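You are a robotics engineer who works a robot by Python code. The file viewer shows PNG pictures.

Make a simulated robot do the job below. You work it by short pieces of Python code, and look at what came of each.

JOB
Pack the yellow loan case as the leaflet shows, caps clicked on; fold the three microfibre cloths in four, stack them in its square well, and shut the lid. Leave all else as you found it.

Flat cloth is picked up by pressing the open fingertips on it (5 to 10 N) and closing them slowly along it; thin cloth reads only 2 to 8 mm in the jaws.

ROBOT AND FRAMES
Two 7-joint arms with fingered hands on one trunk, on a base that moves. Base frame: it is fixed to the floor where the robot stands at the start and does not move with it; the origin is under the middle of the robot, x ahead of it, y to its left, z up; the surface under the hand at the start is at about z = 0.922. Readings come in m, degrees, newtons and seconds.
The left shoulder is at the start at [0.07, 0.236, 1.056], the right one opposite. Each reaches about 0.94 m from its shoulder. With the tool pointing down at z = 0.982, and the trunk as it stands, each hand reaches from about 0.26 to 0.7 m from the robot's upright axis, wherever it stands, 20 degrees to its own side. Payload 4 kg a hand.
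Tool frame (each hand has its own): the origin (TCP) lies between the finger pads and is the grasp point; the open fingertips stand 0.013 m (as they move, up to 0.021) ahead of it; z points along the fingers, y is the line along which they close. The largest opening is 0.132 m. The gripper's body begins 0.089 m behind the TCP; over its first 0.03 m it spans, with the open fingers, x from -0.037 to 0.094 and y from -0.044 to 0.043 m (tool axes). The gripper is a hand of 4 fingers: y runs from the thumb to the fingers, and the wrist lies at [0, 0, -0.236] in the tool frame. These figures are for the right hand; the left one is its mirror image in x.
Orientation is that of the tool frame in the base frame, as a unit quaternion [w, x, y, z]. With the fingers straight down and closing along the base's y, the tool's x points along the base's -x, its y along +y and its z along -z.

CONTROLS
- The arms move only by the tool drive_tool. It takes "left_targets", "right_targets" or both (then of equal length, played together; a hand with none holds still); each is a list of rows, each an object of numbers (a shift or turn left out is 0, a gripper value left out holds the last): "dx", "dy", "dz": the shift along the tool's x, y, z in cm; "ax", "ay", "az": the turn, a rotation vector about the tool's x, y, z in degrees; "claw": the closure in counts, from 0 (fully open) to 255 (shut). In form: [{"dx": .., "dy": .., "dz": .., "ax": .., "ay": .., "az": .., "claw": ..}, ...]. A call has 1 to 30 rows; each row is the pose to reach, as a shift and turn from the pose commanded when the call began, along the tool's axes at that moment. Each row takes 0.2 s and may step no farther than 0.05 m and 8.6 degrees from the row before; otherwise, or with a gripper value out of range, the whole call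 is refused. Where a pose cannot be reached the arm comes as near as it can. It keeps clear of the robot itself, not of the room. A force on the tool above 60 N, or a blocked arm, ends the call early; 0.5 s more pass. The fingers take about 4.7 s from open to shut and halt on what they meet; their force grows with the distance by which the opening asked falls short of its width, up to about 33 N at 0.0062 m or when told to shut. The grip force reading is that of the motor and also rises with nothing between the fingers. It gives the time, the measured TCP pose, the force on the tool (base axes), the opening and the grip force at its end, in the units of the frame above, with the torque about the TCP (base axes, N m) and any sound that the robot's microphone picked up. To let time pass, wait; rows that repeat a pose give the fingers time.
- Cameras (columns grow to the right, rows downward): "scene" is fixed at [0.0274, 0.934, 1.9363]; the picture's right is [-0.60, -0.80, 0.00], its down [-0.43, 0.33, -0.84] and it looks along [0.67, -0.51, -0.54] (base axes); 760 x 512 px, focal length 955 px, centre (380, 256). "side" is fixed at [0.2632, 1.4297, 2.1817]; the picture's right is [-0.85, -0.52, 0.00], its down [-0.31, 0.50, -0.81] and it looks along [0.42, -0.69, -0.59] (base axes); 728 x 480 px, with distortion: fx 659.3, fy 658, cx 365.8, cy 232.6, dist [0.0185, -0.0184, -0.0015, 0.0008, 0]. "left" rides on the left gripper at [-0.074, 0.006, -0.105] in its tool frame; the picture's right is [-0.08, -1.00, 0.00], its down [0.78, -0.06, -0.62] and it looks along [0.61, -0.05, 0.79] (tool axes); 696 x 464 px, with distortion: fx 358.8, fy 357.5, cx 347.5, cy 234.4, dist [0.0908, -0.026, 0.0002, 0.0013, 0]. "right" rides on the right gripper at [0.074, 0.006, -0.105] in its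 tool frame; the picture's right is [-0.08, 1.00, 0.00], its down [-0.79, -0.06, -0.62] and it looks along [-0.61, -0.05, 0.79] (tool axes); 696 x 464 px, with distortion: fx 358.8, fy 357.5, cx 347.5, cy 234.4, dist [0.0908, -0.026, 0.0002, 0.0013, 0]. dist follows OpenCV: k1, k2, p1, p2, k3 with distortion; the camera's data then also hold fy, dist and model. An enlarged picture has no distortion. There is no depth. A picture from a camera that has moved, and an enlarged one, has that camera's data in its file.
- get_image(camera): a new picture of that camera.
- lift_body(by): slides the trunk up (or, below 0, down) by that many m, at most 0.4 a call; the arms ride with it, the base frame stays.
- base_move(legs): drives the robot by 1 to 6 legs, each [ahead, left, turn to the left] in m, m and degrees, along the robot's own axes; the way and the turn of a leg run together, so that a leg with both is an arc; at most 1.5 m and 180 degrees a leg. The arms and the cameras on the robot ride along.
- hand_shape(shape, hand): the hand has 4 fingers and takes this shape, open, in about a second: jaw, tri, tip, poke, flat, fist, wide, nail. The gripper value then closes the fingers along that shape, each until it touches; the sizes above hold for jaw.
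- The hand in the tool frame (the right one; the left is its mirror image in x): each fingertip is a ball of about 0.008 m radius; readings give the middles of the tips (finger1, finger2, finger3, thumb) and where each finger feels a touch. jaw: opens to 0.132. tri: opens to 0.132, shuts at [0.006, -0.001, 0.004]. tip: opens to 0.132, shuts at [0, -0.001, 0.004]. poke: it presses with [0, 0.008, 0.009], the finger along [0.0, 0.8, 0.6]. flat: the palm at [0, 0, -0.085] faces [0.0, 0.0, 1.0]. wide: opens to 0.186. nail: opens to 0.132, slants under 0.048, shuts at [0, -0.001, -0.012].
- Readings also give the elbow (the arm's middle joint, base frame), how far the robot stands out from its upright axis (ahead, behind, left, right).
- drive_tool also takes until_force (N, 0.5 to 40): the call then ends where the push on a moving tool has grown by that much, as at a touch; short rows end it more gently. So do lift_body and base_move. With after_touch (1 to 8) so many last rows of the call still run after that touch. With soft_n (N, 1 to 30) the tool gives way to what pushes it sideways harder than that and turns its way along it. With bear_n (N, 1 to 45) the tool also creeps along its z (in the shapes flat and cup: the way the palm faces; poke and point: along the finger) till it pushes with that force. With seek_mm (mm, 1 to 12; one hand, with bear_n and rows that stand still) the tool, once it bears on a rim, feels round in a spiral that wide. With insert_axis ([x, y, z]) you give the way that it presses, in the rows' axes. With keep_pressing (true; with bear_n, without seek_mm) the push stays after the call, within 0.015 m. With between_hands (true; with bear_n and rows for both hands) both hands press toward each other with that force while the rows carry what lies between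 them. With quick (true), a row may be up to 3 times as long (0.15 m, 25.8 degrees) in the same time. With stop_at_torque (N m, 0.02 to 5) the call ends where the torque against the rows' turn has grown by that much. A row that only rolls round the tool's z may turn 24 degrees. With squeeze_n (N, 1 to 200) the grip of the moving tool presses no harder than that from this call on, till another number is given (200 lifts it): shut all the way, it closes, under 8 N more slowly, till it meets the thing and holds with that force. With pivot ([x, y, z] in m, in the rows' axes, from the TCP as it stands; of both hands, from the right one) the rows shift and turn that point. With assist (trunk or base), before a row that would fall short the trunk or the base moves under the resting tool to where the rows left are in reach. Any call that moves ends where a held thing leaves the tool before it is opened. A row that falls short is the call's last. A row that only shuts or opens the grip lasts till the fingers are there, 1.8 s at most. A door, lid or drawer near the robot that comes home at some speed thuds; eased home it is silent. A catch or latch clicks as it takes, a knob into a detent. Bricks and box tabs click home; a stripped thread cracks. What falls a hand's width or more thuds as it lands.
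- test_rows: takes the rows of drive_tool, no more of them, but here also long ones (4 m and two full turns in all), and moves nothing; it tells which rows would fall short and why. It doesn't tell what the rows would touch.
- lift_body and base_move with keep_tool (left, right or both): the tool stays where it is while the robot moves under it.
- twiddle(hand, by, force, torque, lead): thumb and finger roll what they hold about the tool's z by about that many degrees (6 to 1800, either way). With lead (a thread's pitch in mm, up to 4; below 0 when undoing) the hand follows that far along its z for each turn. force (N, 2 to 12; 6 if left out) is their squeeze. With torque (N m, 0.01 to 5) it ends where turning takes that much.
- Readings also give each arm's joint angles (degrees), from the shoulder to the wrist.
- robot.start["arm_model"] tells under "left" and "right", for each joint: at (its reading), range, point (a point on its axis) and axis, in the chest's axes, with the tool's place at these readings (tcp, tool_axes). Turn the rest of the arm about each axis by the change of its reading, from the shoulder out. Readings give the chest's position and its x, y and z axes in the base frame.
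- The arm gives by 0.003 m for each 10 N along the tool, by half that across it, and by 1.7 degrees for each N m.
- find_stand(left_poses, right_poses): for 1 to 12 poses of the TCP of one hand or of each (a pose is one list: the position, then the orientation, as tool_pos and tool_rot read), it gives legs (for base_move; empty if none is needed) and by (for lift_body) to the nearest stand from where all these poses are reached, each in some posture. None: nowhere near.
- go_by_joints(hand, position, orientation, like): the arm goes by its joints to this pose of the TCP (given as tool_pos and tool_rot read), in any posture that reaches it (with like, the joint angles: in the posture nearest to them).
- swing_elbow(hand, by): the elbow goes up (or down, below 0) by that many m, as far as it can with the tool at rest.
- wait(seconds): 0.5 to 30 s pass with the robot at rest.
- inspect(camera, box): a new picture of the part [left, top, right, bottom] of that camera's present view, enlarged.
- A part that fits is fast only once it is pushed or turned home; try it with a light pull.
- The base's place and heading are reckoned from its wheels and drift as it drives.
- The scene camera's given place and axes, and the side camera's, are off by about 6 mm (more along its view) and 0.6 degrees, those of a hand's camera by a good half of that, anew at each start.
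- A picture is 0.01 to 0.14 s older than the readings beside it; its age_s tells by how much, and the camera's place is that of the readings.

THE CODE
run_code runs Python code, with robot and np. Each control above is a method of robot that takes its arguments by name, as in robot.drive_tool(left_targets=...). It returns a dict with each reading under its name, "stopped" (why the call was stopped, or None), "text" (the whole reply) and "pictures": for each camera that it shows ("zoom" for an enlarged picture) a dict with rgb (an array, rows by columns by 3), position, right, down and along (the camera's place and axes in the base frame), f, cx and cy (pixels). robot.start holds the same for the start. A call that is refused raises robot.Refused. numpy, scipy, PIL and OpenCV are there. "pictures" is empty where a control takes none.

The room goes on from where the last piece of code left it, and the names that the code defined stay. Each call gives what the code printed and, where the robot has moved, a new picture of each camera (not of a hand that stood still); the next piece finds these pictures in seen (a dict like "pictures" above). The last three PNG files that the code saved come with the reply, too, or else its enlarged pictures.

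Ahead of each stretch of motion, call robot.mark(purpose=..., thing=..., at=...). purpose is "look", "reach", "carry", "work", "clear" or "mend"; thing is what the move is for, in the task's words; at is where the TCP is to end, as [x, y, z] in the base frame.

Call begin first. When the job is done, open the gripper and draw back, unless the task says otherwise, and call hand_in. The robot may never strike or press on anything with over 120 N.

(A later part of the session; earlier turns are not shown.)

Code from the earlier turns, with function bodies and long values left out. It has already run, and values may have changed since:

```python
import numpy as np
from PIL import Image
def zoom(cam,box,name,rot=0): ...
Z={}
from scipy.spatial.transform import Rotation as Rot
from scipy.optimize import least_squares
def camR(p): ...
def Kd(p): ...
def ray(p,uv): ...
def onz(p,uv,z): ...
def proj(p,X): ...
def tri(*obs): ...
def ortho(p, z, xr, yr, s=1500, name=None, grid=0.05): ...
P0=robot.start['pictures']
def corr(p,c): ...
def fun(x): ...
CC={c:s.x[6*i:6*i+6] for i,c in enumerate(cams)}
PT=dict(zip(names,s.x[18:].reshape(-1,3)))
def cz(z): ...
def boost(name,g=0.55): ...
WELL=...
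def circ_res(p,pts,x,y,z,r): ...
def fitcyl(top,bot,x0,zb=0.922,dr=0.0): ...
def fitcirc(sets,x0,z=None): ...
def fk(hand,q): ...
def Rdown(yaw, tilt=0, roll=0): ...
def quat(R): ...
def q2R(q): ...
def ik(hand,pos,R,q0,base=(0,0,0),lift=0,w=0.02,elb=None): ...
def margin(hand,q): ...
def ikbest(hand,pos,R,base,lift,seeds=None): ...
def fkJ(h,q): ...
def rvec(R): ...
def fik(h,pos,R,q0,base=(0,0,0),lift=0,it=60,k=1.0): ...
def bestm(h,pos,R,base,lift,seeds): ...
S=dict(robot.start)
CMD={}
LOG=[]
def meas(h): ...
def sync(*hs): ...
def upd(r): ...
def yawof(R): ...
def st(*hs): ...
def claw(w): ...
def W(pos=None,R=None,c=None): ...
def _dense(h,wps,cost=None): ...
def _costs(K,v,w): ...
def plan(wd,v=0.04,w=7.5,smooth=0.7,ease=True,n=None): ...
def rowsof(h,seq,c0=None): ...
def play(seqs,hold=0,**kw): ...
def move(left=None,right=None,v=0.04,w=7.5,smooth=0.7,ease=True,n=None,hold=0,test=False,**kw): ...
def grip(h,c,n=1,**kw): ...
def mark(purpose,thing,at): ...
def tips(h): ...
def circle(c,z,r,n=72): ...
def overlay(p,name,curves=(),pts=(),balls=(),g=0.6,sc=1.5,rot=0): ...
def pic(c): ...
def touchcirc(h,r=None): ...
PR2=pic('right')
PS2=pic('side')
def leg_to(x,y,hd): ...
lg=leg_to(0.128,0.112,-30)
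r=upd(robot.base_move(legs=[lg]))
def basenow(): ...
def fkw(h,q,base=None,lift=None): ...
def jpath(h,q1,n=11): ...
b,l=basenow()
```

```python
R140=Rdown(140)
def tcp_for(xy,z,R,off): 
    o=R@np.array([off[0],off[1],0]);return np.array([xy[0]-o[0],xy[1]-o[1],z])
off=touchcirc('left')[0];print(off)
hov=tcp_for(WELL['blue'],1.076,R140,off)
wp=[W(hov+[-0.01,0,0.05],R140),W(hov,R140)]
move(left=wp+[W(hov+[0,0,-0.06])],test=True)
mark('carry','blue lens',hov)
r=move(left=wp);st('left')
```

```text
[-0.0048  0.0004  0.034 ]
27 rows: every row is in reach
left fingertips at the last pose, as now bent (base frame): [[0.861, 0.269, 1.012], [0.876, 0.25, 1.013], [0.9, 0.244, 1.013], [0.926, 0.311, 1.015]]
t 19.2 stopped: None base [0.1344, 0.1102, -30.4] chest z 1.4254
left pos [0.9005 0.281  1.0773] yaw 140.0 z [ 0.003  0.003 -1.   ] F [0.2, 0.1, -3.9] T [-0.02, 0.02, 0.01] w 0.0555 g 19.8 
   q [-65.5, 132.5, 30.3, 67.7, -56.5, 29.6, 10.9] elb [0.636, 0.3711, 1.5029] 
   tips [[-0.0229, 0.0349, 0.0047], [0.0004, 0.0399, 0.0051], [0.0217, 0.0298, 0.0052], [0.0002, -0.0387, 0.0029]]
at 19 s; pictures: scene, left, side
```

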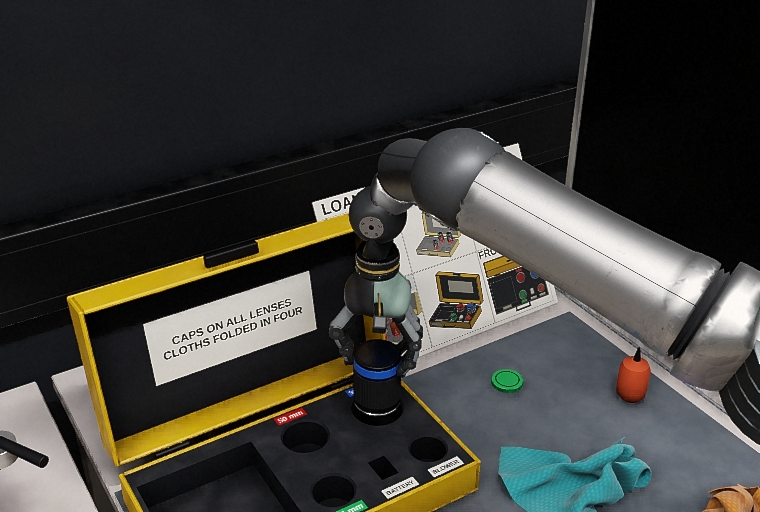

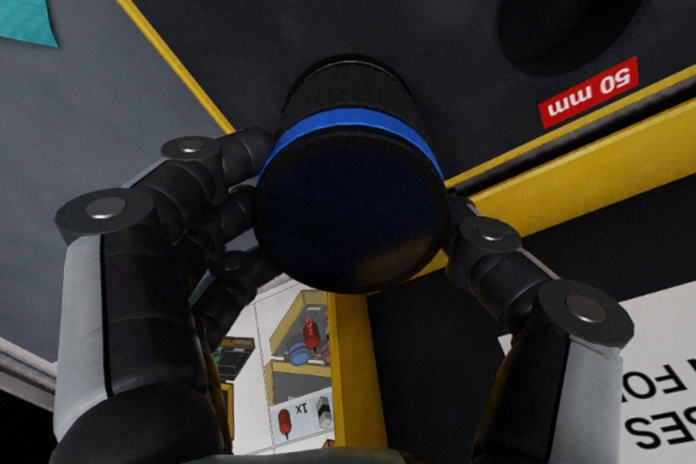

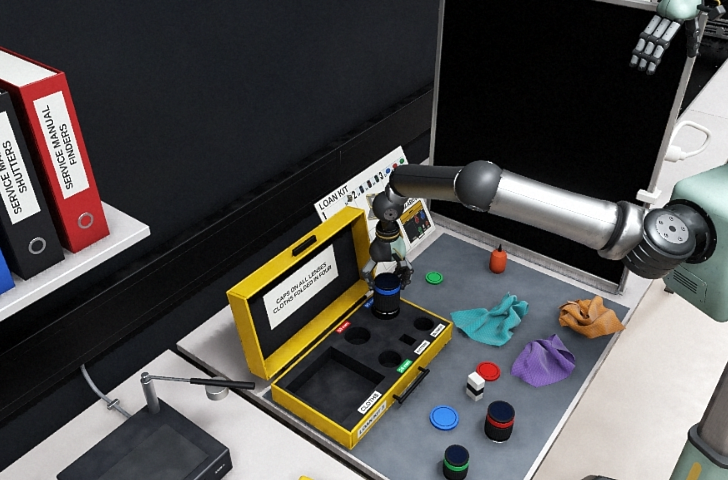

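```python
def zat(cam,X,rad,name=None):
    p=pic(cam) if cam in('left','right') else corr(P0[cam],CC[cam])
    uv=proj(p,np.array(X,float));d=np.linalg.norm(np.array(X)-p['position']);hh=rad/d*p['f'];H,Wd=p['rgb'].shape[:2];hh=max(hh,H/12);ww=hh*Wd/H
    box=[max(0,uv[0]-ww),max(0,uv[1]-hh),min(Wd,uv[0]+ww),min(H,uv[1]+hh)]
    z=robot.inspect(camera=cam,box=[int(round(b)) for b in box])['pictures']['zoom']
    if cam in CC and cam not in('left','right'): z=corr(z,CC[cam])
    if name: Image.fromarray(z['rgb']).save(name)
    return z
def held(h,off,dz):
    p,R=meas(h);return p+R@np.array([off[0],off[1],dz])
c=held('left',off,0.0803);print(c)
for cam,nm in (('scene','o1.png'),('side','o2.png')):
    z=zat(cam,[*WELL['blue'],1.02],0.07);Z[cam]=z
    overlay(z,nm,[circle(c,c[2],0.033)[18:55],circle(c,c[2]+0.09,0.033),circle(WELL['blue'],0.9805,0.039)[15:60]],sc=1.3,g=0.5)
pl=pic('left')
overlay(pl,'o3.png',[circle(WELL['blue'],0.9805,0.039),circle(WELL['red'],0.9805,0.0353),[PT['l50%d'%i] for i in (0,1,2,3,0)]],g=0.45)
```

```text
[0.8968 0.284  0.997 ]
at 19 s; pictures: o1.png, o2.png, o3.png
```

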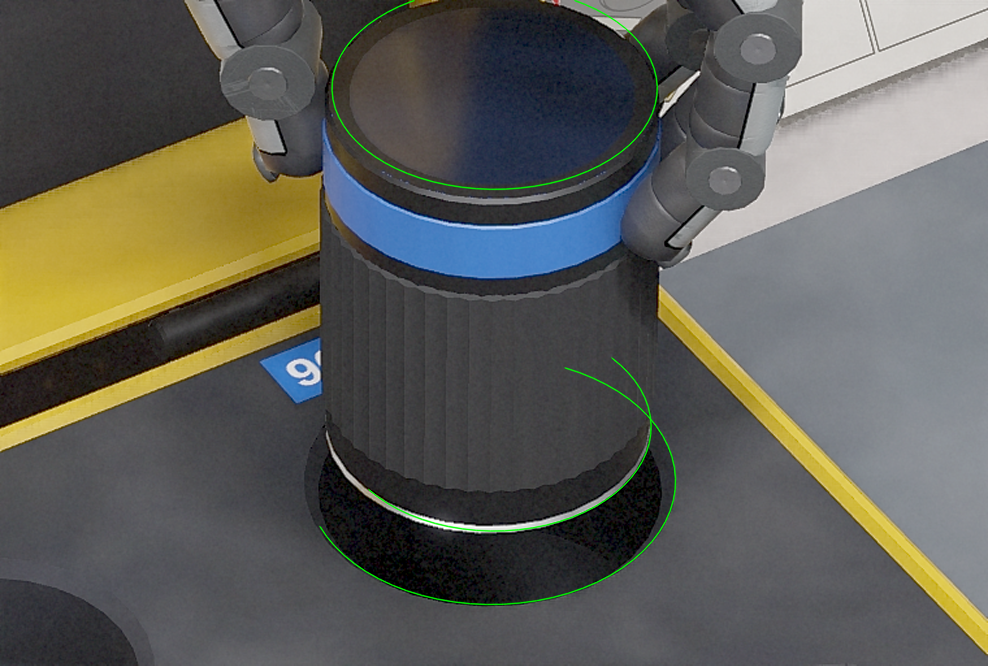

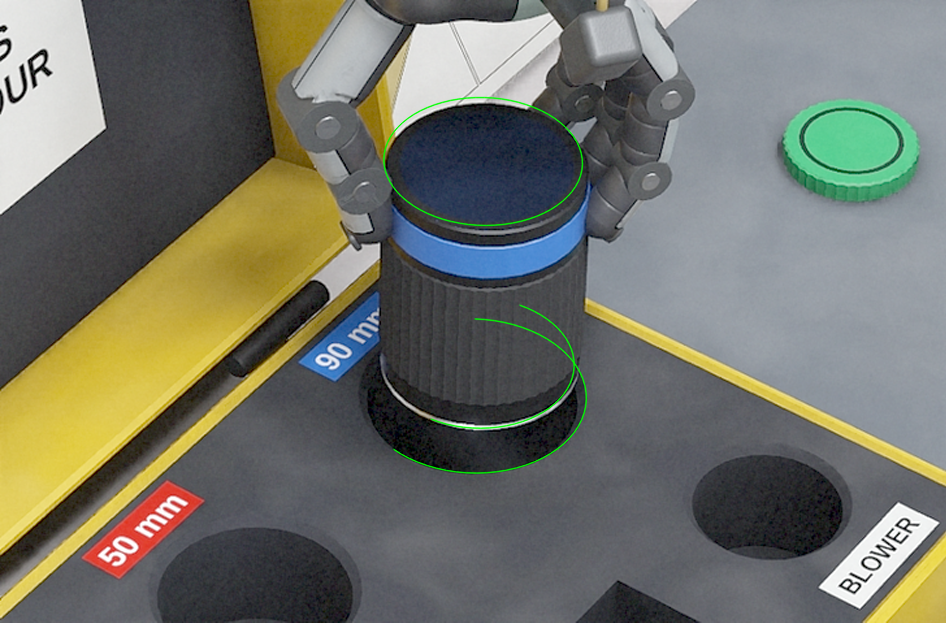

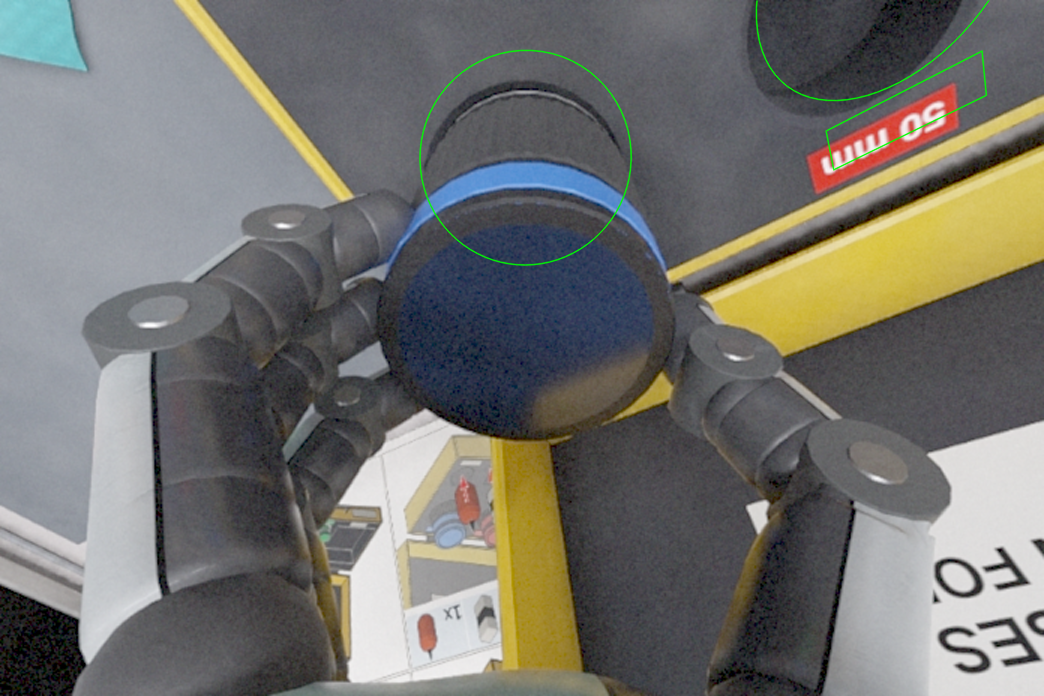

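```python
def us(pts,sc): return (np.array(pts,float)+0.5)/sc-0.5
from scipy.ndimage import map_coordinates,gaussian_filter
def snap(p,X,chan,rng=6,sign=0,thr=2.0):
    # X: Nx3 curve points; returns edge pixels found along normals
    uv=proj(p,X);t=np.gradient(uv,axis=0);t/=np.linalg.norm(t,axis=1,keepdims=True);nrm=np.c_[t[:,1],-t[:,0]]
    ctr=uv.mean(0);fl=np.sign(((uv-ctr)*nrm).sum());nrm*=fl
    im=gaussian_filter(chan(p['rgb'].astype(float)),0.8);s=np.arange(-rng,rng+0.01,0.25);out=[]
    for u,n_ in zip(uv,nrm):
        q=u+np.outer(s,n_)
        if q[:,0].min()<1 or q[:,1].min()<1 or q[:,0].max()>im.shape[1]-2 or q[:,1].max()>im.shape[0]-2: continue
        g=np.gradient(map_coordinates(im,[q[:,1],q[:,0]],order=3),s);g=g*sign if sign else abs(g);i=np.argmax(g)
        if g[i]>thr and 0<i<len(s)-1: out.append(q[i])
    return np.array(out)
def arc_facing(p,c,z,r,half=70,n=40):
    d=np.array(p['position'][:2])-np.array(c[:2]);a=np.arctan2(d[1],d[0])+np.radians(np.linspace(-half,half,n))
    return np.c_[c[0]+r*np.cos(a),c[1]+r*np.sin(a),np.full(n,z)]
v,e=fitcirc([(Z['scene'],us([(340,165),(400,208),(490,226),(570,216),(625,188)],1.3)),(Z['side'],us([(391,205),(420,230),(480,245),(540,237),(575,215)],1.3))],[0.897,0.284,0.034,1.075]);print(v,e)
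blue=lambda a:a[...,2]-a[...,0]
for it in range(2):
    sets=[(Z[k],snap(Z[k],arc_facing(Z[k],v,v[3],v[2],65),blue,6,+1)) for k in('scene','side')]
    v,e=fitcirc(sets,v);print(v,np.abs(e).mean(),[len(s[1]) for s in sets])
v2,e=fitcirc([(Z['scene'],us([(327,435),(345,475),(400,515),(490,533),(580,515),(635,475),(650,430)],1.3)),(Z['side'],us([(381,360),(395,395),(430,419),(480,429),(540,416),(570,390),(578,362)],1.3))],[0.897,0.284,0.034,0.997]);print(v2,e)
```

```text
[0.8948 0.2851 0.0347 1.081 ] [ 0.3  0.3  0.2  0.4 -0.1 -0.1 -0.1 -0.6 -0.2 -0.1]
[0.8934 0.2869 0.0337 1.0819] 0.06875 [40, 40]
[0.8934 0.2869 0.0337 1.0819] 0.06999999999999999 [40, 40]
[0.8943 0.2869 0.0338 1.0005] [ 0.3  0.2  0.1  0.1  0.2  0.4 -0.1 -0.1 -0.2 -0.2 -0.2 -0.2 -0.2 -0.1]
at 19 s; pictures: none, as the robot has not moved
```

```python
p0=CMD['left'][0].copy();d=np.array([0.0045,-0.0034,0])
mark('carry','blue lens',p0+d+[0,0,-0.067])
r=move(left=[W(p0+d+[0,0,-0.008]),W(p0+d+[0,0,-0.072])],v=0.012,smooth=0.2,until_force=5);print(r['text']);st('left')
```

```text
!! left off its aim by 0.0221
clock: 22.3
left_tool_pos: [0.9055, 0.2776, 1.026]
left_tool_rot: [-0.001, 0.939, -0.344, 0.0]
left_wrist_force: [0.1, -0.4, -3.9]
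left_ft_torque: [0.0, 0.02, 0.0]
left_width: 0.0555
left_gripper_force: 20.5
left_shape: jaw
left_fingertips: [[-0.0229, 0.0349, 0.0047], [0.0004, 0.0399, 0.0051], [0.0217, 0.0298, 0.0052], [0.0002, -0.0387, 0.0029]]
left_touch: [[-0.0212, 0.0307, 0.0052], [0.0002, 0.0343, 0.0051], [0.0195, 0.0253, 0.004], [-0.0001, -0.0327, 0.0023]]
left_joint angles: [-65.7, 146.2, -0.5, 70.1, -16.5, 38.9, 38.1]
left_elbow: [0.645, 0.3061, 1.515]
left hand out of reach, approached as far as the arm can: row 6 (row 6: joint 1, 2 at its end (1 is at the shoulder); short by 0.006 m and 0.0 degrees)
right_tool_pos: [0.4188, -0.0612, 1.6588]
right_tool_rot: [-0.002, 0.258, 0.966, 0.0]
right_wrist_force: [-0.4, 0.2, 0.3]
right_ft_torque: [-0.03, -0.08, 0.0]
right_width: 0.1319
right_gripper_force: 0.0
right_shape: jaw
right_fingertips: [[0.0231, 0.0734, 0.0046], [0.0, 0.0742, 0.0045], [-0.0226, 0.0746, 0.0048], [-0.0002, -0.0757, 0.0046]]
right_joint angles: [164.7, 10.5, -121.2, 73.3, 47.9, 115.2, -168.0]
right_elbow: [0.145, -0.2139, 1.7551]
left joints allow a turn about the tool's z of: [210.0, -130.0]
trunk travel left (down, up): [-0.905, 0.035]
robot x, y, heading: [0.1344, 0.1102, -30.4]
stands out: [0.64, 0.29, 0.61, 0.35]
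chest position: [0.1354, 0.1106, 1.4246]
chest axes: [[0.8626, -0.5058, -0.0036], [0.5058, 0.8626, -0.0018], [0.004, -0.0002, 1.0]]
t 22.3 stopped: None base [0.1344, 0.1102, -30.4] chest z 1.4246
left pos [0.9055 0.2776 1.026 ] yaw 139.8 z [ 0.001  0.002 -1.   ] F [0.1, -0.4, -3.9] T [0.0, 0.02, 0.0] w 0.0555 g 20.5 
   q [-65.7, 146.2, -0.5, 70.1, -16.5, 38.9, 38.1] elb [0.645, 0.3061, 1.515] 
   tips [[-0.0229, 0.0349, 0.0047], [0.0004, 0.0399, 0.0051], [0.0217, 0.0298, 0.0052], [0.0002, -0.0387, 0.0029]]
at 22 s; pictures: scene, left, side
```

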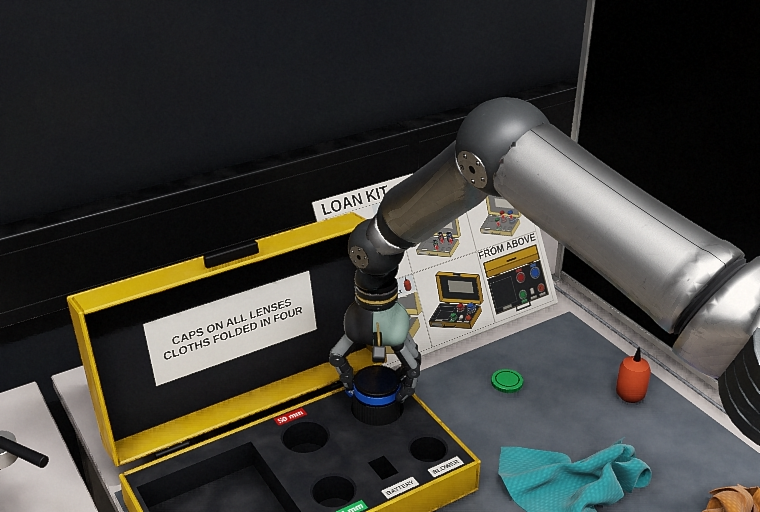

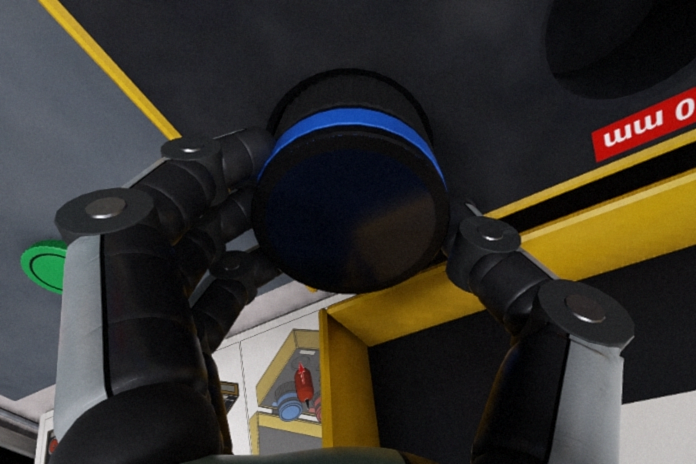

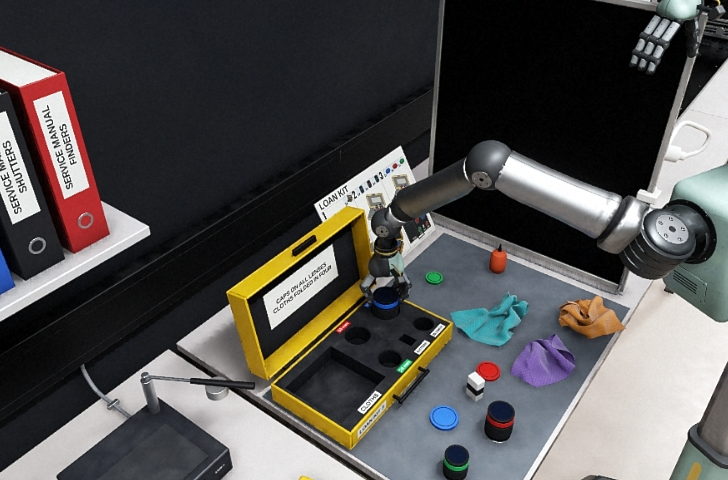

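```python
mark('carry','blue lens',[0.9055,0.2776,1.011])
r=upd(robot.lift_body(by=-0.022,until_force=4));sync();print(r['text'][:900]);st('left')
```

```text
clock: 24.0
left_tool_pos: [0.9053, 0.2774, 1.0139]
left_tool_rot: [0.0, 0.939, -0.344, 0.0]
left_wrist_force: [0.1, 0.1, -2.0]
left_ft_torque: [-0.02, 0.02, 0.0]
left_width: 0.0555
left_gripper_force: 20.3
left_shape: jaw
left_fingertips: [[-0.0229, 0.0349, 0.0047], [0.0004, 0.0399, 0.0051], [0.0217, 0.0298, 0.0052], [0.0002, -0.0387, 0.0029]]
left_touch: [[-0.0212, 0.0301, 0.0048], [0.0003, 0.0335, 0.0046], [0.0192, 0.0243, 0.0045], [0.0001, -0.0334, 0.0031]]
left_joint angles: [-65.7, 146.5, -1.1, 70.2, -15.6, 39.0, 38.7]
left_elbow: [0.645, 0.3039, 1.5041]
right_tool_pos: [0.4186, -0.0611, 1.6456]
right_tool_rot: [-0.002, 0.258, 0.966, 0.0]
right_wrist_force: [0.2, 0.4, -0.1]
right_ft_torque: [-0.06, 0.01, 0.01]
right_width: 0.1319
right_gripper_force: 0.1
right_shape: jaw
right_fingertips: [[0.0231, 0.0734, 0.0046], [0.0, 0.0742, 0.0045], [-0.0226, 0.0746, 0.0048], [-0.0002, -0.0757
t 24.0 stopped: the force on the tool changed by as much as was asked; the commanded pose is now the measured one base [0.1344, 0.1102, -30.4] chest z 1.4126
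left pos [0.9053 0.2774 1.0139] yaw 139.8 z [ 0. -0. -1.] F [0.1, 0.1, -2.0] T [-0.02, 0.02, 0.0] w 0.0555 g 20.3 
   q [-65.7, 146.5, -1.1, 70.2, -15.6, 39.0, 38.7] elb [0.645, 0.3039, 1.5041] 
   tips [[-0.0229, 0.0349, 0.0047], [0.0004, 0.0399, 0.0051], [0.0217, 0.0298, 0.0052], [0.0002, -0.0387, 0.0029]]
at 24 s; pictures: scene, right, left, side
```

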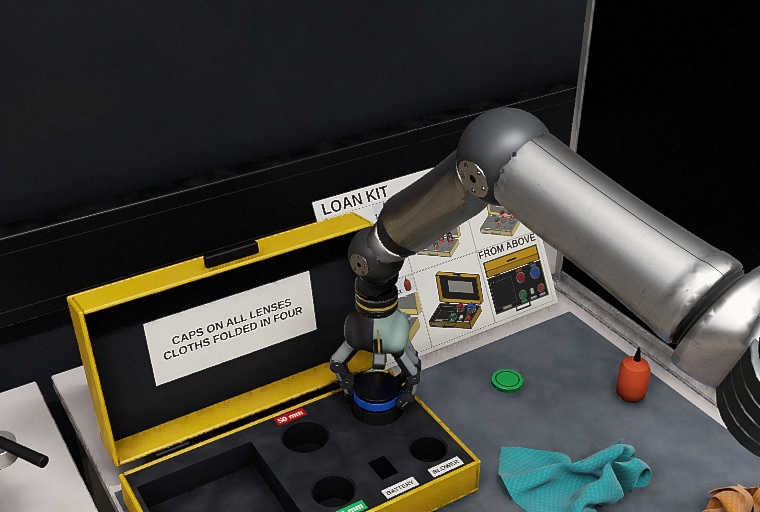

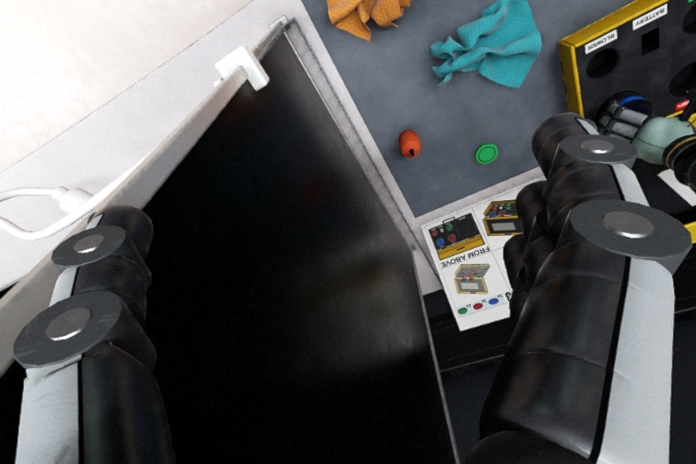

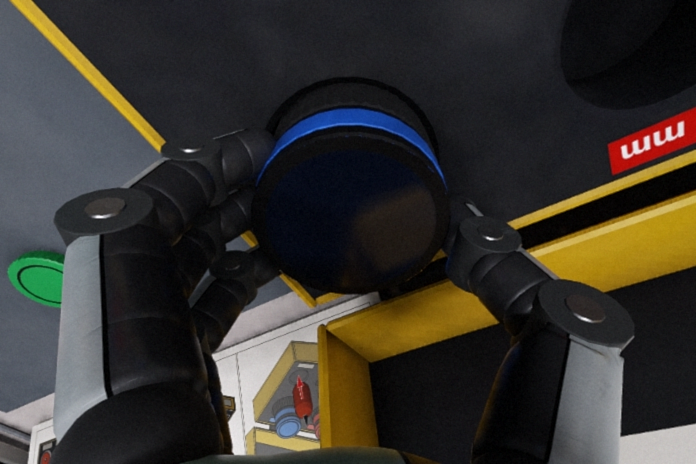

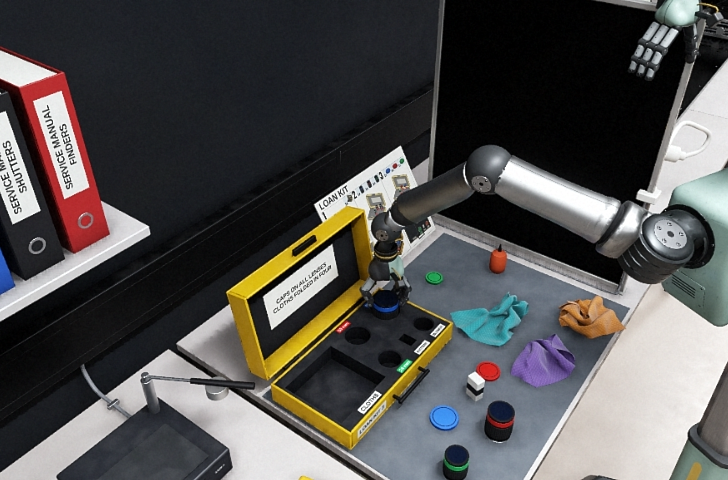

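```python
mark('clear','blue lens',[0.9053,0.2774,1.055])
grip('left',claw(0.088))
r=upd(robot.lift_body(by=0.04));sync();st('left')
b,l=basenow()
for tp,sd in [([0.53,0.455,1.05],[85,100,-120,130,-60,0,0]),([0.62,0.43,1.07],[85,100,-120,130,-60,0,0]),([0.75,0.38,1.09],[85,70,-120,90,-60,0,0])]:
    m,q,P=bestm('left',tp,Rdown(140),b,l,[sd]);print(m,q.round());jpath('left',q,9)
```

```text
t 26.8 stopped: None base [0.1344, 0.1102, -30.4] chest z 1.4528
left pos [0.9056 0.2774 1.0531] yaw 139.8 z [ 0.001  0.002 -1.   ] F [-0.2, -0.3, 0.2] T [0.04, -0.02, 0.0] w 0.0886 g 0.0 
   q [-66.0, 146.6, -1.2, 70.0, -15.5, 39.0, 38.8] elb [0.6459, 0.304, 1.5429] 
   tips [[-0.023, 0.0522, 0.0052], [-0.0001, 0.0524, 0.0052], [0.0231, 0.0527, 0.0061], [-0.0003, -0.0548, 0.0034]]
9.974186395011515 [  69.  121. -101.  134.  -61.  -12.   -1.]
0.0 [0.907 0.276 1.058] z [ 0.01  0.   -1.  ] yaw 140 elb [0.65 0.3  1.54] wr [0.91 0.28 1.29]
0.1 [0.925 0.389 1.148] z [ 0.15  0.13 -0.98] yaw 145 elb [0.62 0.34 1.61] wr [0.89 0.36 1.38]
0.2 [0.895 0.498 1.212] z [ 0.22  0.23 -0.95] yaw 152 elb [0.57 0.4  1.66] wr [0.84 0.44 1.44]
0.4 [0.83  0.584 1.236] z [ 0.22  0.3  -0.93] yaw 159 elb [0.52 0.45 1.68] wr [0.78 0.51 1.46]
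0.5 [0.749 0.633 1.22 ] z [ 0.18  0.31 -0.93] yaw 163 elb [0.46 0.5  1.68] wr [0.71 0.56 1.44]
0.6 [0.671 0.637 1.175] z [ 0.11  0.27 -0.96] yaw 163 elb [0.41 0.55 1.65] wr [0.64 0.57 1.4 ]
0.8 [0.606 0.601 1.122] z [ 0.06  0.19 -0.98] yaw 160 elb [0.38 0.58 1.61] wr [0.59 0.56 1.35]
0.9 [0.56  0.534 1.077] z [ 0.02  0.09 -1.  ] yaw 152 elb [0.35 0.61 1.56] wr [0.56 0.51 1.31]
1.0 [0.53  0.455 1.05 ] z [ 0. -0. -1.] yaw 140 elb [0.35 0.62 1.5 ] wr [0.53 0.45 1.29]
15.07465101236582 [ 66. 108. -87. 124. -69.  -5.   5.]
0.0 [0.907 0.276 1.058] z [ 0.01  0.   -1.  ] yaw 140 elb [0.65 0.3  1.54] wr [0.91 0.28 1.29]
0.1 [0.926 0.387 1.145] z [ 0.14  0.1  -0.98] yaw 148 elb [0.62 0.35 1.61] wr [0.89 0.36 1.38]
0.2 [0.899 0.488 1.201] z [ 0.2   0.18 -0.96] yaw 156 elb [0.58 0.41 1.64] wr [0.85 0.44 1.43]
0.4 [0.843 0.562 1.215] z [ 0.2   0.22 -0.95] yaw 163 elb [0.53 0.46 1.66] wr [0.8  0.51 1.44]
0.5 [0.776 0.597 1.195] z [ 0.16  0.21 -0.96] yaw 166 elb [0.48 0.51 1.65] wr [0.74 0.55 1.42]
0.6 [0.716 0.591 1.155] z [ 0.1   0.16 -0.98] yaw 166 elb [0.44 0.56 1.62] wr [0.69 0.55 1.39]
0.8 [0.669 0.552 1.113] z [ 0.05  0.09 -0.99] yaw 161 elb [0.42 0.58 1.58] wr [0.66 0.53 1.35]
0.9 [0.638 0.493 1.082] z [ 0.01  0.03 -1.  ] yaw 153 elb [0.42 0.6  1.53] wr [0.64 0.49 1.32]
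1.0 [0.62 0.43 1.07] z [ 0.  0. -1.] yaw 140 elb [0.43 0.61 1.49] wr [0.62 0.43 1.31]
3.9387433952890802 [ 107.   87. -117.  101.  -80.   -1.    4.]
0.0 [0.907 0.276 1.058] z [ 0.01  0.   -1.  ] yaw 140 elb [0.65 0.3  1.54] wr [0.91 0.28 1.29]
0.1 [0.946 0.436 1.186] z [ 0.21  0.12 -0.97] yaw 154 elb [0.61 0.38 1.62] wr [0.9  0.41 1.42]
0.2 [0.903 0.575 1.246] z [ 0.27  0.2  -0.94] yaw 168 elb [0.55 0.45 1.65] wr [0.84 0.53 1.47]
0.4 [0.826 0.655 1.226] z [ 0.24  0.19 -0.95] yaw 179 elb [0.49 0.52 1.63] wr [0.77 0.61 1.45]
0.5 [0.76  0.66  1.158] z [ 0.16  0.11 -0.98] yaw -177 elb [0.45 0.57 1.58] wr [0.72 0.63 1.39]
0.6 [0.723 0.602 1.088] z [ 0.08 -0.01 -1.  ] yaw 179 elb [0.44 0.59 1.52] wr [0.7  0.6  1.32]
0.8 [0.715 0.514 1.048] z [ 0.   -0.09 -1.  ] yaw 170 elb [0.46 0.59 1.47] wr [0.71 0.54 1.28]
0.9 [0.726 0.431 1.051] z [-0.04 -0.09 -0.99] yaw 156 elb [0.49 0.58 1.45] wr [0.73 0.45 1.29]
1.0 [0.75 0.38 1.09] z [ 0. -0. -1.] yaw 140 elb [0.53 0.55 1.45] wr [0.75 0.38 1.33]
at 27 s; pictures: scene, right, left, side
```

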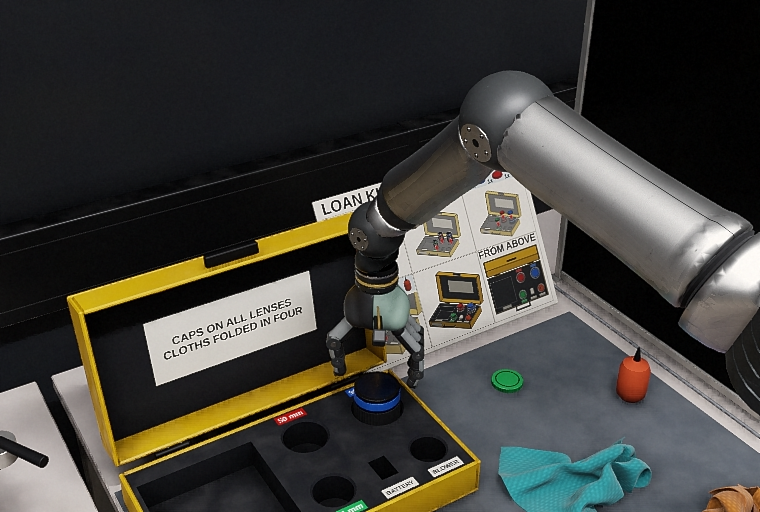

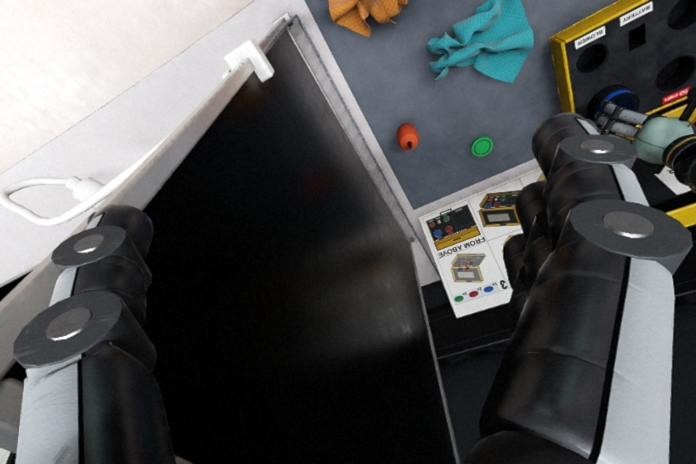

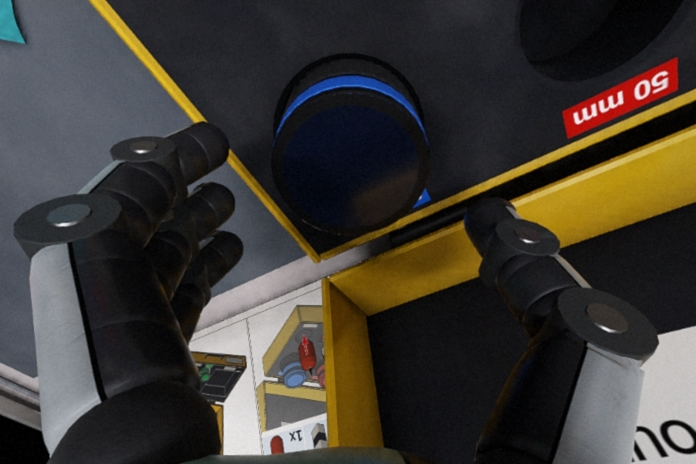

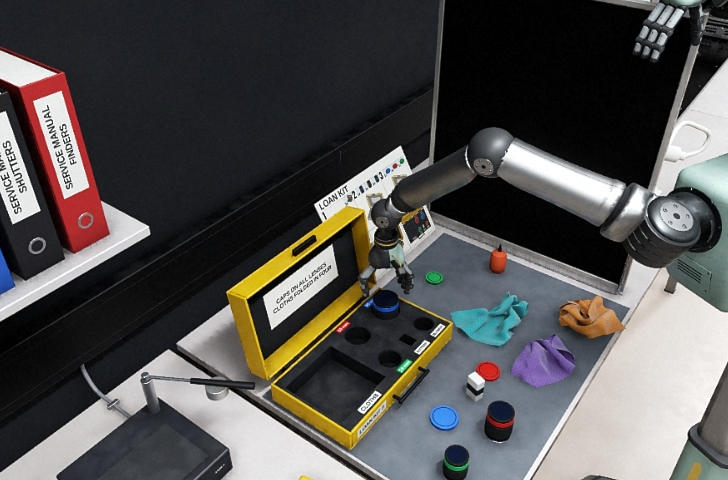

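```python
mark('reach','red lens',[0.5036,0.4517,1.03])
wp=[W([0.70,0.38,1.07],R140)]
move(left=wp,test=True)
move(left=wp,v=0.045);st('left')
b,l=basenow()
m,q,P=bestm('left',[0.506,0.449,1.035],Rdown(140),b,l,[[85,100,-120,130,-60,0,0]]);print(m,q.round());jpath('left',q,9)
```

```text
8 rows: every row is in reach
left fingertips at the last pose, as now bent (base frame): [[0.648, 0.354, 1.065], [0.666, 0.34, 1.064], [0.683, 0.325, 1.064], [0.734, 0.421, 1.066]]
t 28.8 stopped: None base [0.1344, 0.1102, -30.4] chest z 1.4522
left pos [0.6991 0.3793 1.07  ] yaw 140.0 z [ 0.003 -0.003 -1.   ] F [-0.3, -0.4, 0.4] T [0.05, -0.04, 0.0] w 0.0886 g 0.0 
   q [-26.0, 126.7, -22.6, 116.0, -30.1, 10.3, 23.8] elb [0.5509, 0.468, 1.6171] 
   tips [[-0.023, 0.0522, 0.0052], [-0.0001, 0.0524, 0.0052], [0.0231, 0.0527, 0.0061], [-0.0003, -0.0548, 0.0034]]
7.746203414323276 [  71.  122. -107.  136.  -58.  -16.   -2.]
0.0 [0.702 0.378 1.074] z [ 0.01 -0.   -1.  ] yaw 140 elb [0.56 0.47 1.62] wr [0.7  0.38 1.31]
0.1 [0.695 0.428 1.095] z [ 0.06  0.06 -1.  ] yaw 142 elb [0.52 0.49 1.63] wr [0.68 0.41 1.33]
0.2 [0.677 0.469 1.108] z [ 0.09  0.11 -0.99] yaw 145 elb [0.49 0.52 1.64] wr [0.66 0.44 1.34]
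0.4 [0.651 0.499 1.111] z [ 0.09  0.13 -0.99] yaw 147 elb [0.45 0.54 1.63] wr [0.63 0.47 1.34]
0.5 [0.619 0.515 1.105] z [ 0.09  0.14 -0.99] yaw 148 elb [0.42 0.56 1.62] wr [0.6  0.48 1.34]
0.6 [0.587 0.518 1.091] z [ 0.07  0.13 -0.99] yaw 148 elb [0.39 0.58 1.6 ] wr [0.57 0.49 1.32]
0.8 [0.556 0.506 1.073] z [ 0.04  0.1  -0.99] yaw 147 elb [0.37 0.6  1.57] wr [0.55 0.48 1.31]
0.9 [0.529 0.482 1.053] z [ 0.02  0.05 -1.  ] yaw 144 elb [0.35 0.61 1.53] wr [0.52 0.47 1.29]
1.0 [0.506 0.449 1.035] z [ 0. -0. -1.] yaw 140 elb [0.34 0.62 1.5 ] wr [0.51 0.45 1.27]
at 29 s; pictures: scene, left, side
```

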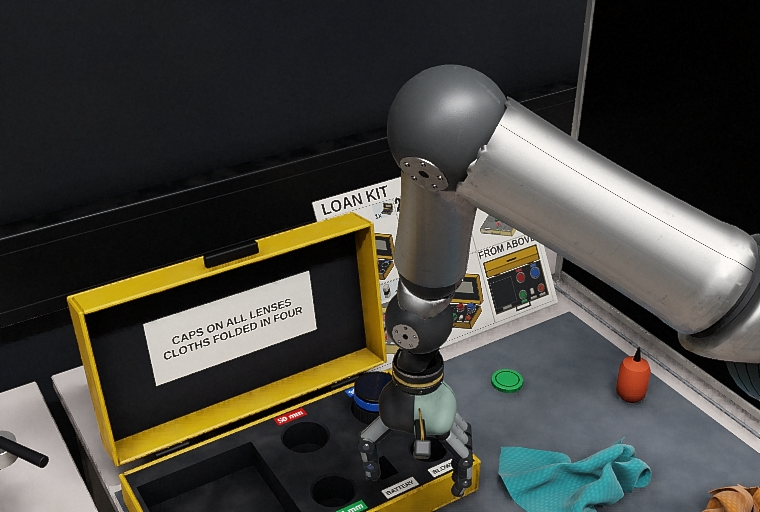

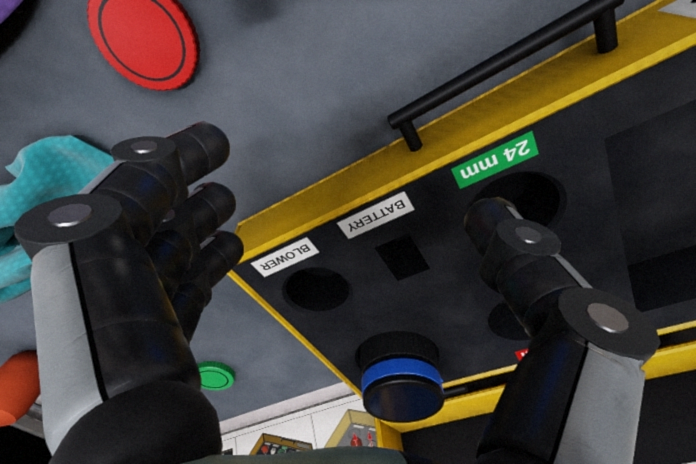

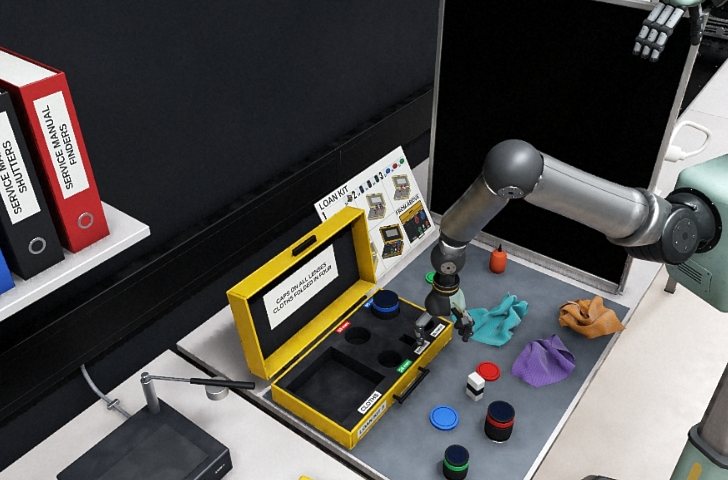

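```python
PLD=pl;PLE=pic('left')
Z['e1']=zoom('left',[220,110,560,300],'z1.png')
overlay(PLE,'o1.png',[[PT['bl%d'%i] for i in (0,1,2,3,0)],[PT['ba%d'%i] for i in (0,1,2,3,0)],circle([0.592,0.2965],0.932,0.0292),circle(WELL['blower'],0.9805,0.028),circle(WELL['green'],0.9805,0.031)],g=0.5)
print(PLD['position'],PLE['position'])
print(onz(cz('sE'),[(350,403),(393,358),(414,369),(371,416)],0.9808))
```

```text
[0.8391 0.3233 1.182 ] [0.6375 0.4222 1.1743]
[[0.7684 0.4556 0.9808]
 [0.7637 0.4101 0.9808]
 [0.7485 0.4114 0.9808]
 [0.7527 0.4581 0.9808]]
at 29 s; pictures: z1.png, o1.png
```

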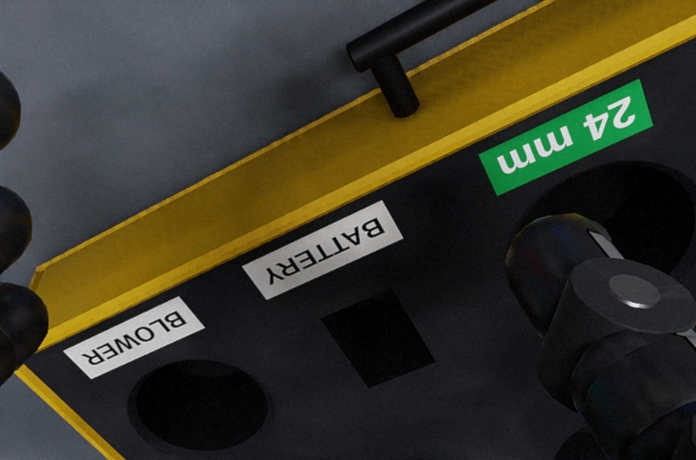

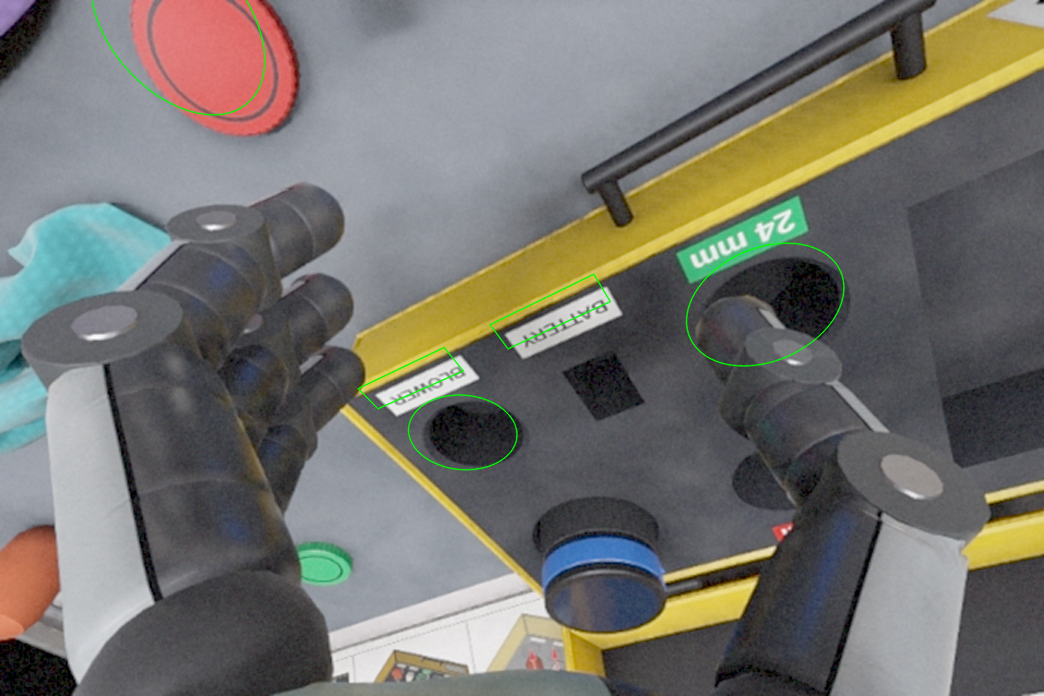

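```python
poseD=(np.array([0.9005,0.281,1.0773]),q2R([l for l in LOG if abs(l['clock']-19.2)<0.06][-1]['left_tool_rot']));poseE=meas('left')
def mount(p,pose,c,d=np.zeros(3),dr=np.zeros(3)):
    # c: shift(3)+rotvec(3) of camera in tool frame; d,dr: true-minus-told of the tool
    t,R=pose;q=dict(p);Rd=Rot.from_rotvec(dr).as_matrix();Rc=Rd@R@Rot.from_rotvec(c[3:]).as_matrix()@R.T
    q['position']=t+d+Rd@(np.array(p['position'])-t+R@c[:3])
    for k in('right','down','along'): q[k]=Rc@np.array(p[k])
    return q
g24=onz(cz('sE'),[(350,403),(393,358),(414,369),(371,416)],0.9808)
obsE=[(PT['bl3'],(179,296)),(PT['bl2'],(63,351)),(PT['bl1'],(90,379)),(PT['bl0'],(205,327)),(PT['ba2'],(242,267)),(PT['ba3'],(382,200)),(PT['ba0'],(403,238)),(PT['ba1'],(266,300)),(g24[2],(479,155)),(g24[3],(640,79)),(g24[0],(653,126)),(g24[1],(497,195)),(PT['cFRb'],(37,266))]
obsE2=[(PT['gcap'],us((324,565),1.5)),(np.array([0.7965,0.6553,0.9805]),us((908,208),1.5))][:1]
obsD=[(PT['l502'],us((808,154),1.5)),(PT['l503'],us((955,84),1.5)),(PT['l500'],us((958,125),1.5)),(PT['l501'],us((816,194),1.5)),(PT['tealtop'],us((87,70),1.5))]
ringE=us([(146,20),(165,78),(205,112),(240,119),(272,95),(276,60),(258,10)],1.5)
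bandD=us([(470,197),(527,187),(590,197),(650,235),(410,240)],1.5);botD=us([(470,105),(523,89),(580,105)],1.5);topD=us([(378,312),(400,385),(460,428),(530,440),(600,425),(660,375),(675,315)],1.5)
def f(x):
    c=x[:6];dD=x[6:9];dE=x[9:12];rD=x[12:15];rE=x[15:18];rr,zl,hl=x[18:21];r=[]
    pe=mount(Z['e1'],poseE,c,dE,rE);pe2=mount(PLE,poseE,c,dE,rE);pd=mount(PLD,poseD,c,dD,rD);pd0=mount(PLD,poseD,c)
    for X,uv in obsE: r+=list((proj(pe,X)-uv)/2)
    for X,uv in obsE2: r+=list((proj(pe2,X)-uv)/1)
    for X,uv in obsD: r+=list((proj(pd,X)-uv)/1.5)
    r+=list(circ_res(pe2,ringE,0.592,0.2965,0.932,rr)/0.001)
    ce=poseD[0]+poseD[1]@np.array([-0.0048,0.0004,0.0803+zl])
    r+=list(circ_res(pd0,botD,ce[0],ce[1],ce[2],0.0338)/0.0005)+list(circ_res(pd0,bandD,ce[0],ce[1],ce[2]+0.0814,0.0337)/0.0005)+list(circ_res(pd0,topD,ce[0],ce[1],ce[2]+hl,0.0335)/0.0005)
    r+=list((ce+dD-[0.8939,0.2869,1.0005])/0.0015)
    r+=list(c[:3]/0.003)+list(c[3:]/0.006)+list(dD/0.006)+list(dE/0.006)+list((dD-dE)/0.003)+list(rD/0.005)+list(rE/0.005)+[zl/0.003,(hl-0.088)/0.002]
    return np.array(r)
s=least_squares(f,np.r_[np.zeros(18),0.0235,0,0.088]);x=s.x
print('cam',x[:3],np.degrees(x[3:6]),'dD',x[6:9],'dE',x[9:12],np.degrees(x[12:18]),x[18:]);print(s.fun.round(1))
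```

```text
cam [-0.0042 -0.0002 -0.0017] [-0.2821 -0.0978  0.0669] dD [-0.0041  0.0036  0.0039] dE [-0.0066 -0.0017  0.0021] [ 0.1463  0.0775  0.1218 -0.4653  0.0477 -0.1729] [0.024  0.0003 0.0877]
[ 0.2  0.3  0.5 -0.4 -0.1 -0.9 -0.2  0.5 -0.1 -0.3  0.1  0.1  0.5 -0.8 -0.4 -0.7 -0.4  0.6  1.2 -0.5 -0.2  0.  -0.2 -0.  -0.1 -0.5 -2.   0.4  0.3
  1.  -0.5 -0.1  0.5 -0.4  0.3 -0.8 -0.2 -0.1  0.   0.2 -0.2 -0.9 -1.6 -0.5  2.9  0.3 -0.6 -0.4 -0.1 -0.2  0.3  1.8 -0.7  0.6  0.7  0.1 -0.5 -0.1
  0.1 -0.6 -0.8  0.5  0.1 -1.4 -0.1 -0.6 -0.8 -0.3  0.2 -0.7  0.6  0.6 -1.1 -0.3  0.4  0.8  1.8  0.6  0.5  0.3  0.4 -1.6  0.2 -0.6  0.1 -0.1]
at 29 s; pictures: none, as the robot has not moved
```

```python
MC={'left':x[:6].copy(),'right':np.zeros(6)}
def pic(c):
    p=robot.get_image(camera=c)['pictures'][c]
    return corr(p,CC[c]) if c in('scene','side') else mount(p,meas(c),MC[c])
def zat(cam,X,rad,name=None,rot=0):
    p=pic(cam)
    uv=proj(p,np.array(X,float));d=np.linalg.norm(np.array(X)-p['position']);hh=rad/d*p['f'];H,Wd=p['rgb'].shape[:2];hh=max(hh,H/12);ww=hh*Wd/H
    box=[max(0,uv[0]-ww),max(0,uv[1]-hh),min(Wd,uv[0]+ww),min(H,uv[1]+hh)]
    return zbox(cam,box,name,rot)
def zbox(cam,box,name=None,rot=0):
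    z=robot.inspect(camera=cam,box=[int(round(b)) for b in box])['pictures']['zoom']
    z=corr(z,CC[cam]) if cam in('scene','side') else mount(z,meas(cam),MC[cam])
    if name: Image.fromarray(z['rgb']).rotate(rot).save(name)
    return z
def gbj(h,pos,R,like):
    r=upd(robot.go_by_joints(hand=h,position=[float(a) for a in pos],orientation=quat(R),like=[float(a) for a in like]));sync();CMD[h]=(np.array(pos,float),R)
    if r['stopped']: print('STOPPED',r['stopped']);sync()
    return r
tp=[0.509,0.452,1.03]
mark('reach','red lens',tp)
r=gbj('left',tp,R140,[75,121,-112,136,-56,-16,-2]);st('left')
pl=pic('left')
overlay(pl,'o1.png',[circle([0.509,0.452],0.994,0.029),circle([0.509,0.452],0.919,0.029)],g=0.5)
```

```text
t 33.6 stopped: None base [0.1344, 0.1102, -30.4] chest z 1.4531
left pos [0.5093 0.4522 1.0298] yaw 140.1 z [ 0.002 -0.001 -1.   ] F [-0.1, 0.2, 0.7] T [-0.02, -0.01, -0.01] w 0.0886 g 0.0 
   q [68.8, 120.6, -106.7, 135.1, -56.5, -15.9, -1.4] elb [0.344, 0.6229, 1.5] 
   tips [[-0.023, 0.0522, 0.0052], [-0.0001, 0.0524, 0.0052], [0.0231, 0.0527, 0.0061], [-0.0003, -0.0548, 0.0034]]
at 34 s; pictures: scene, left, side, o1.png
```

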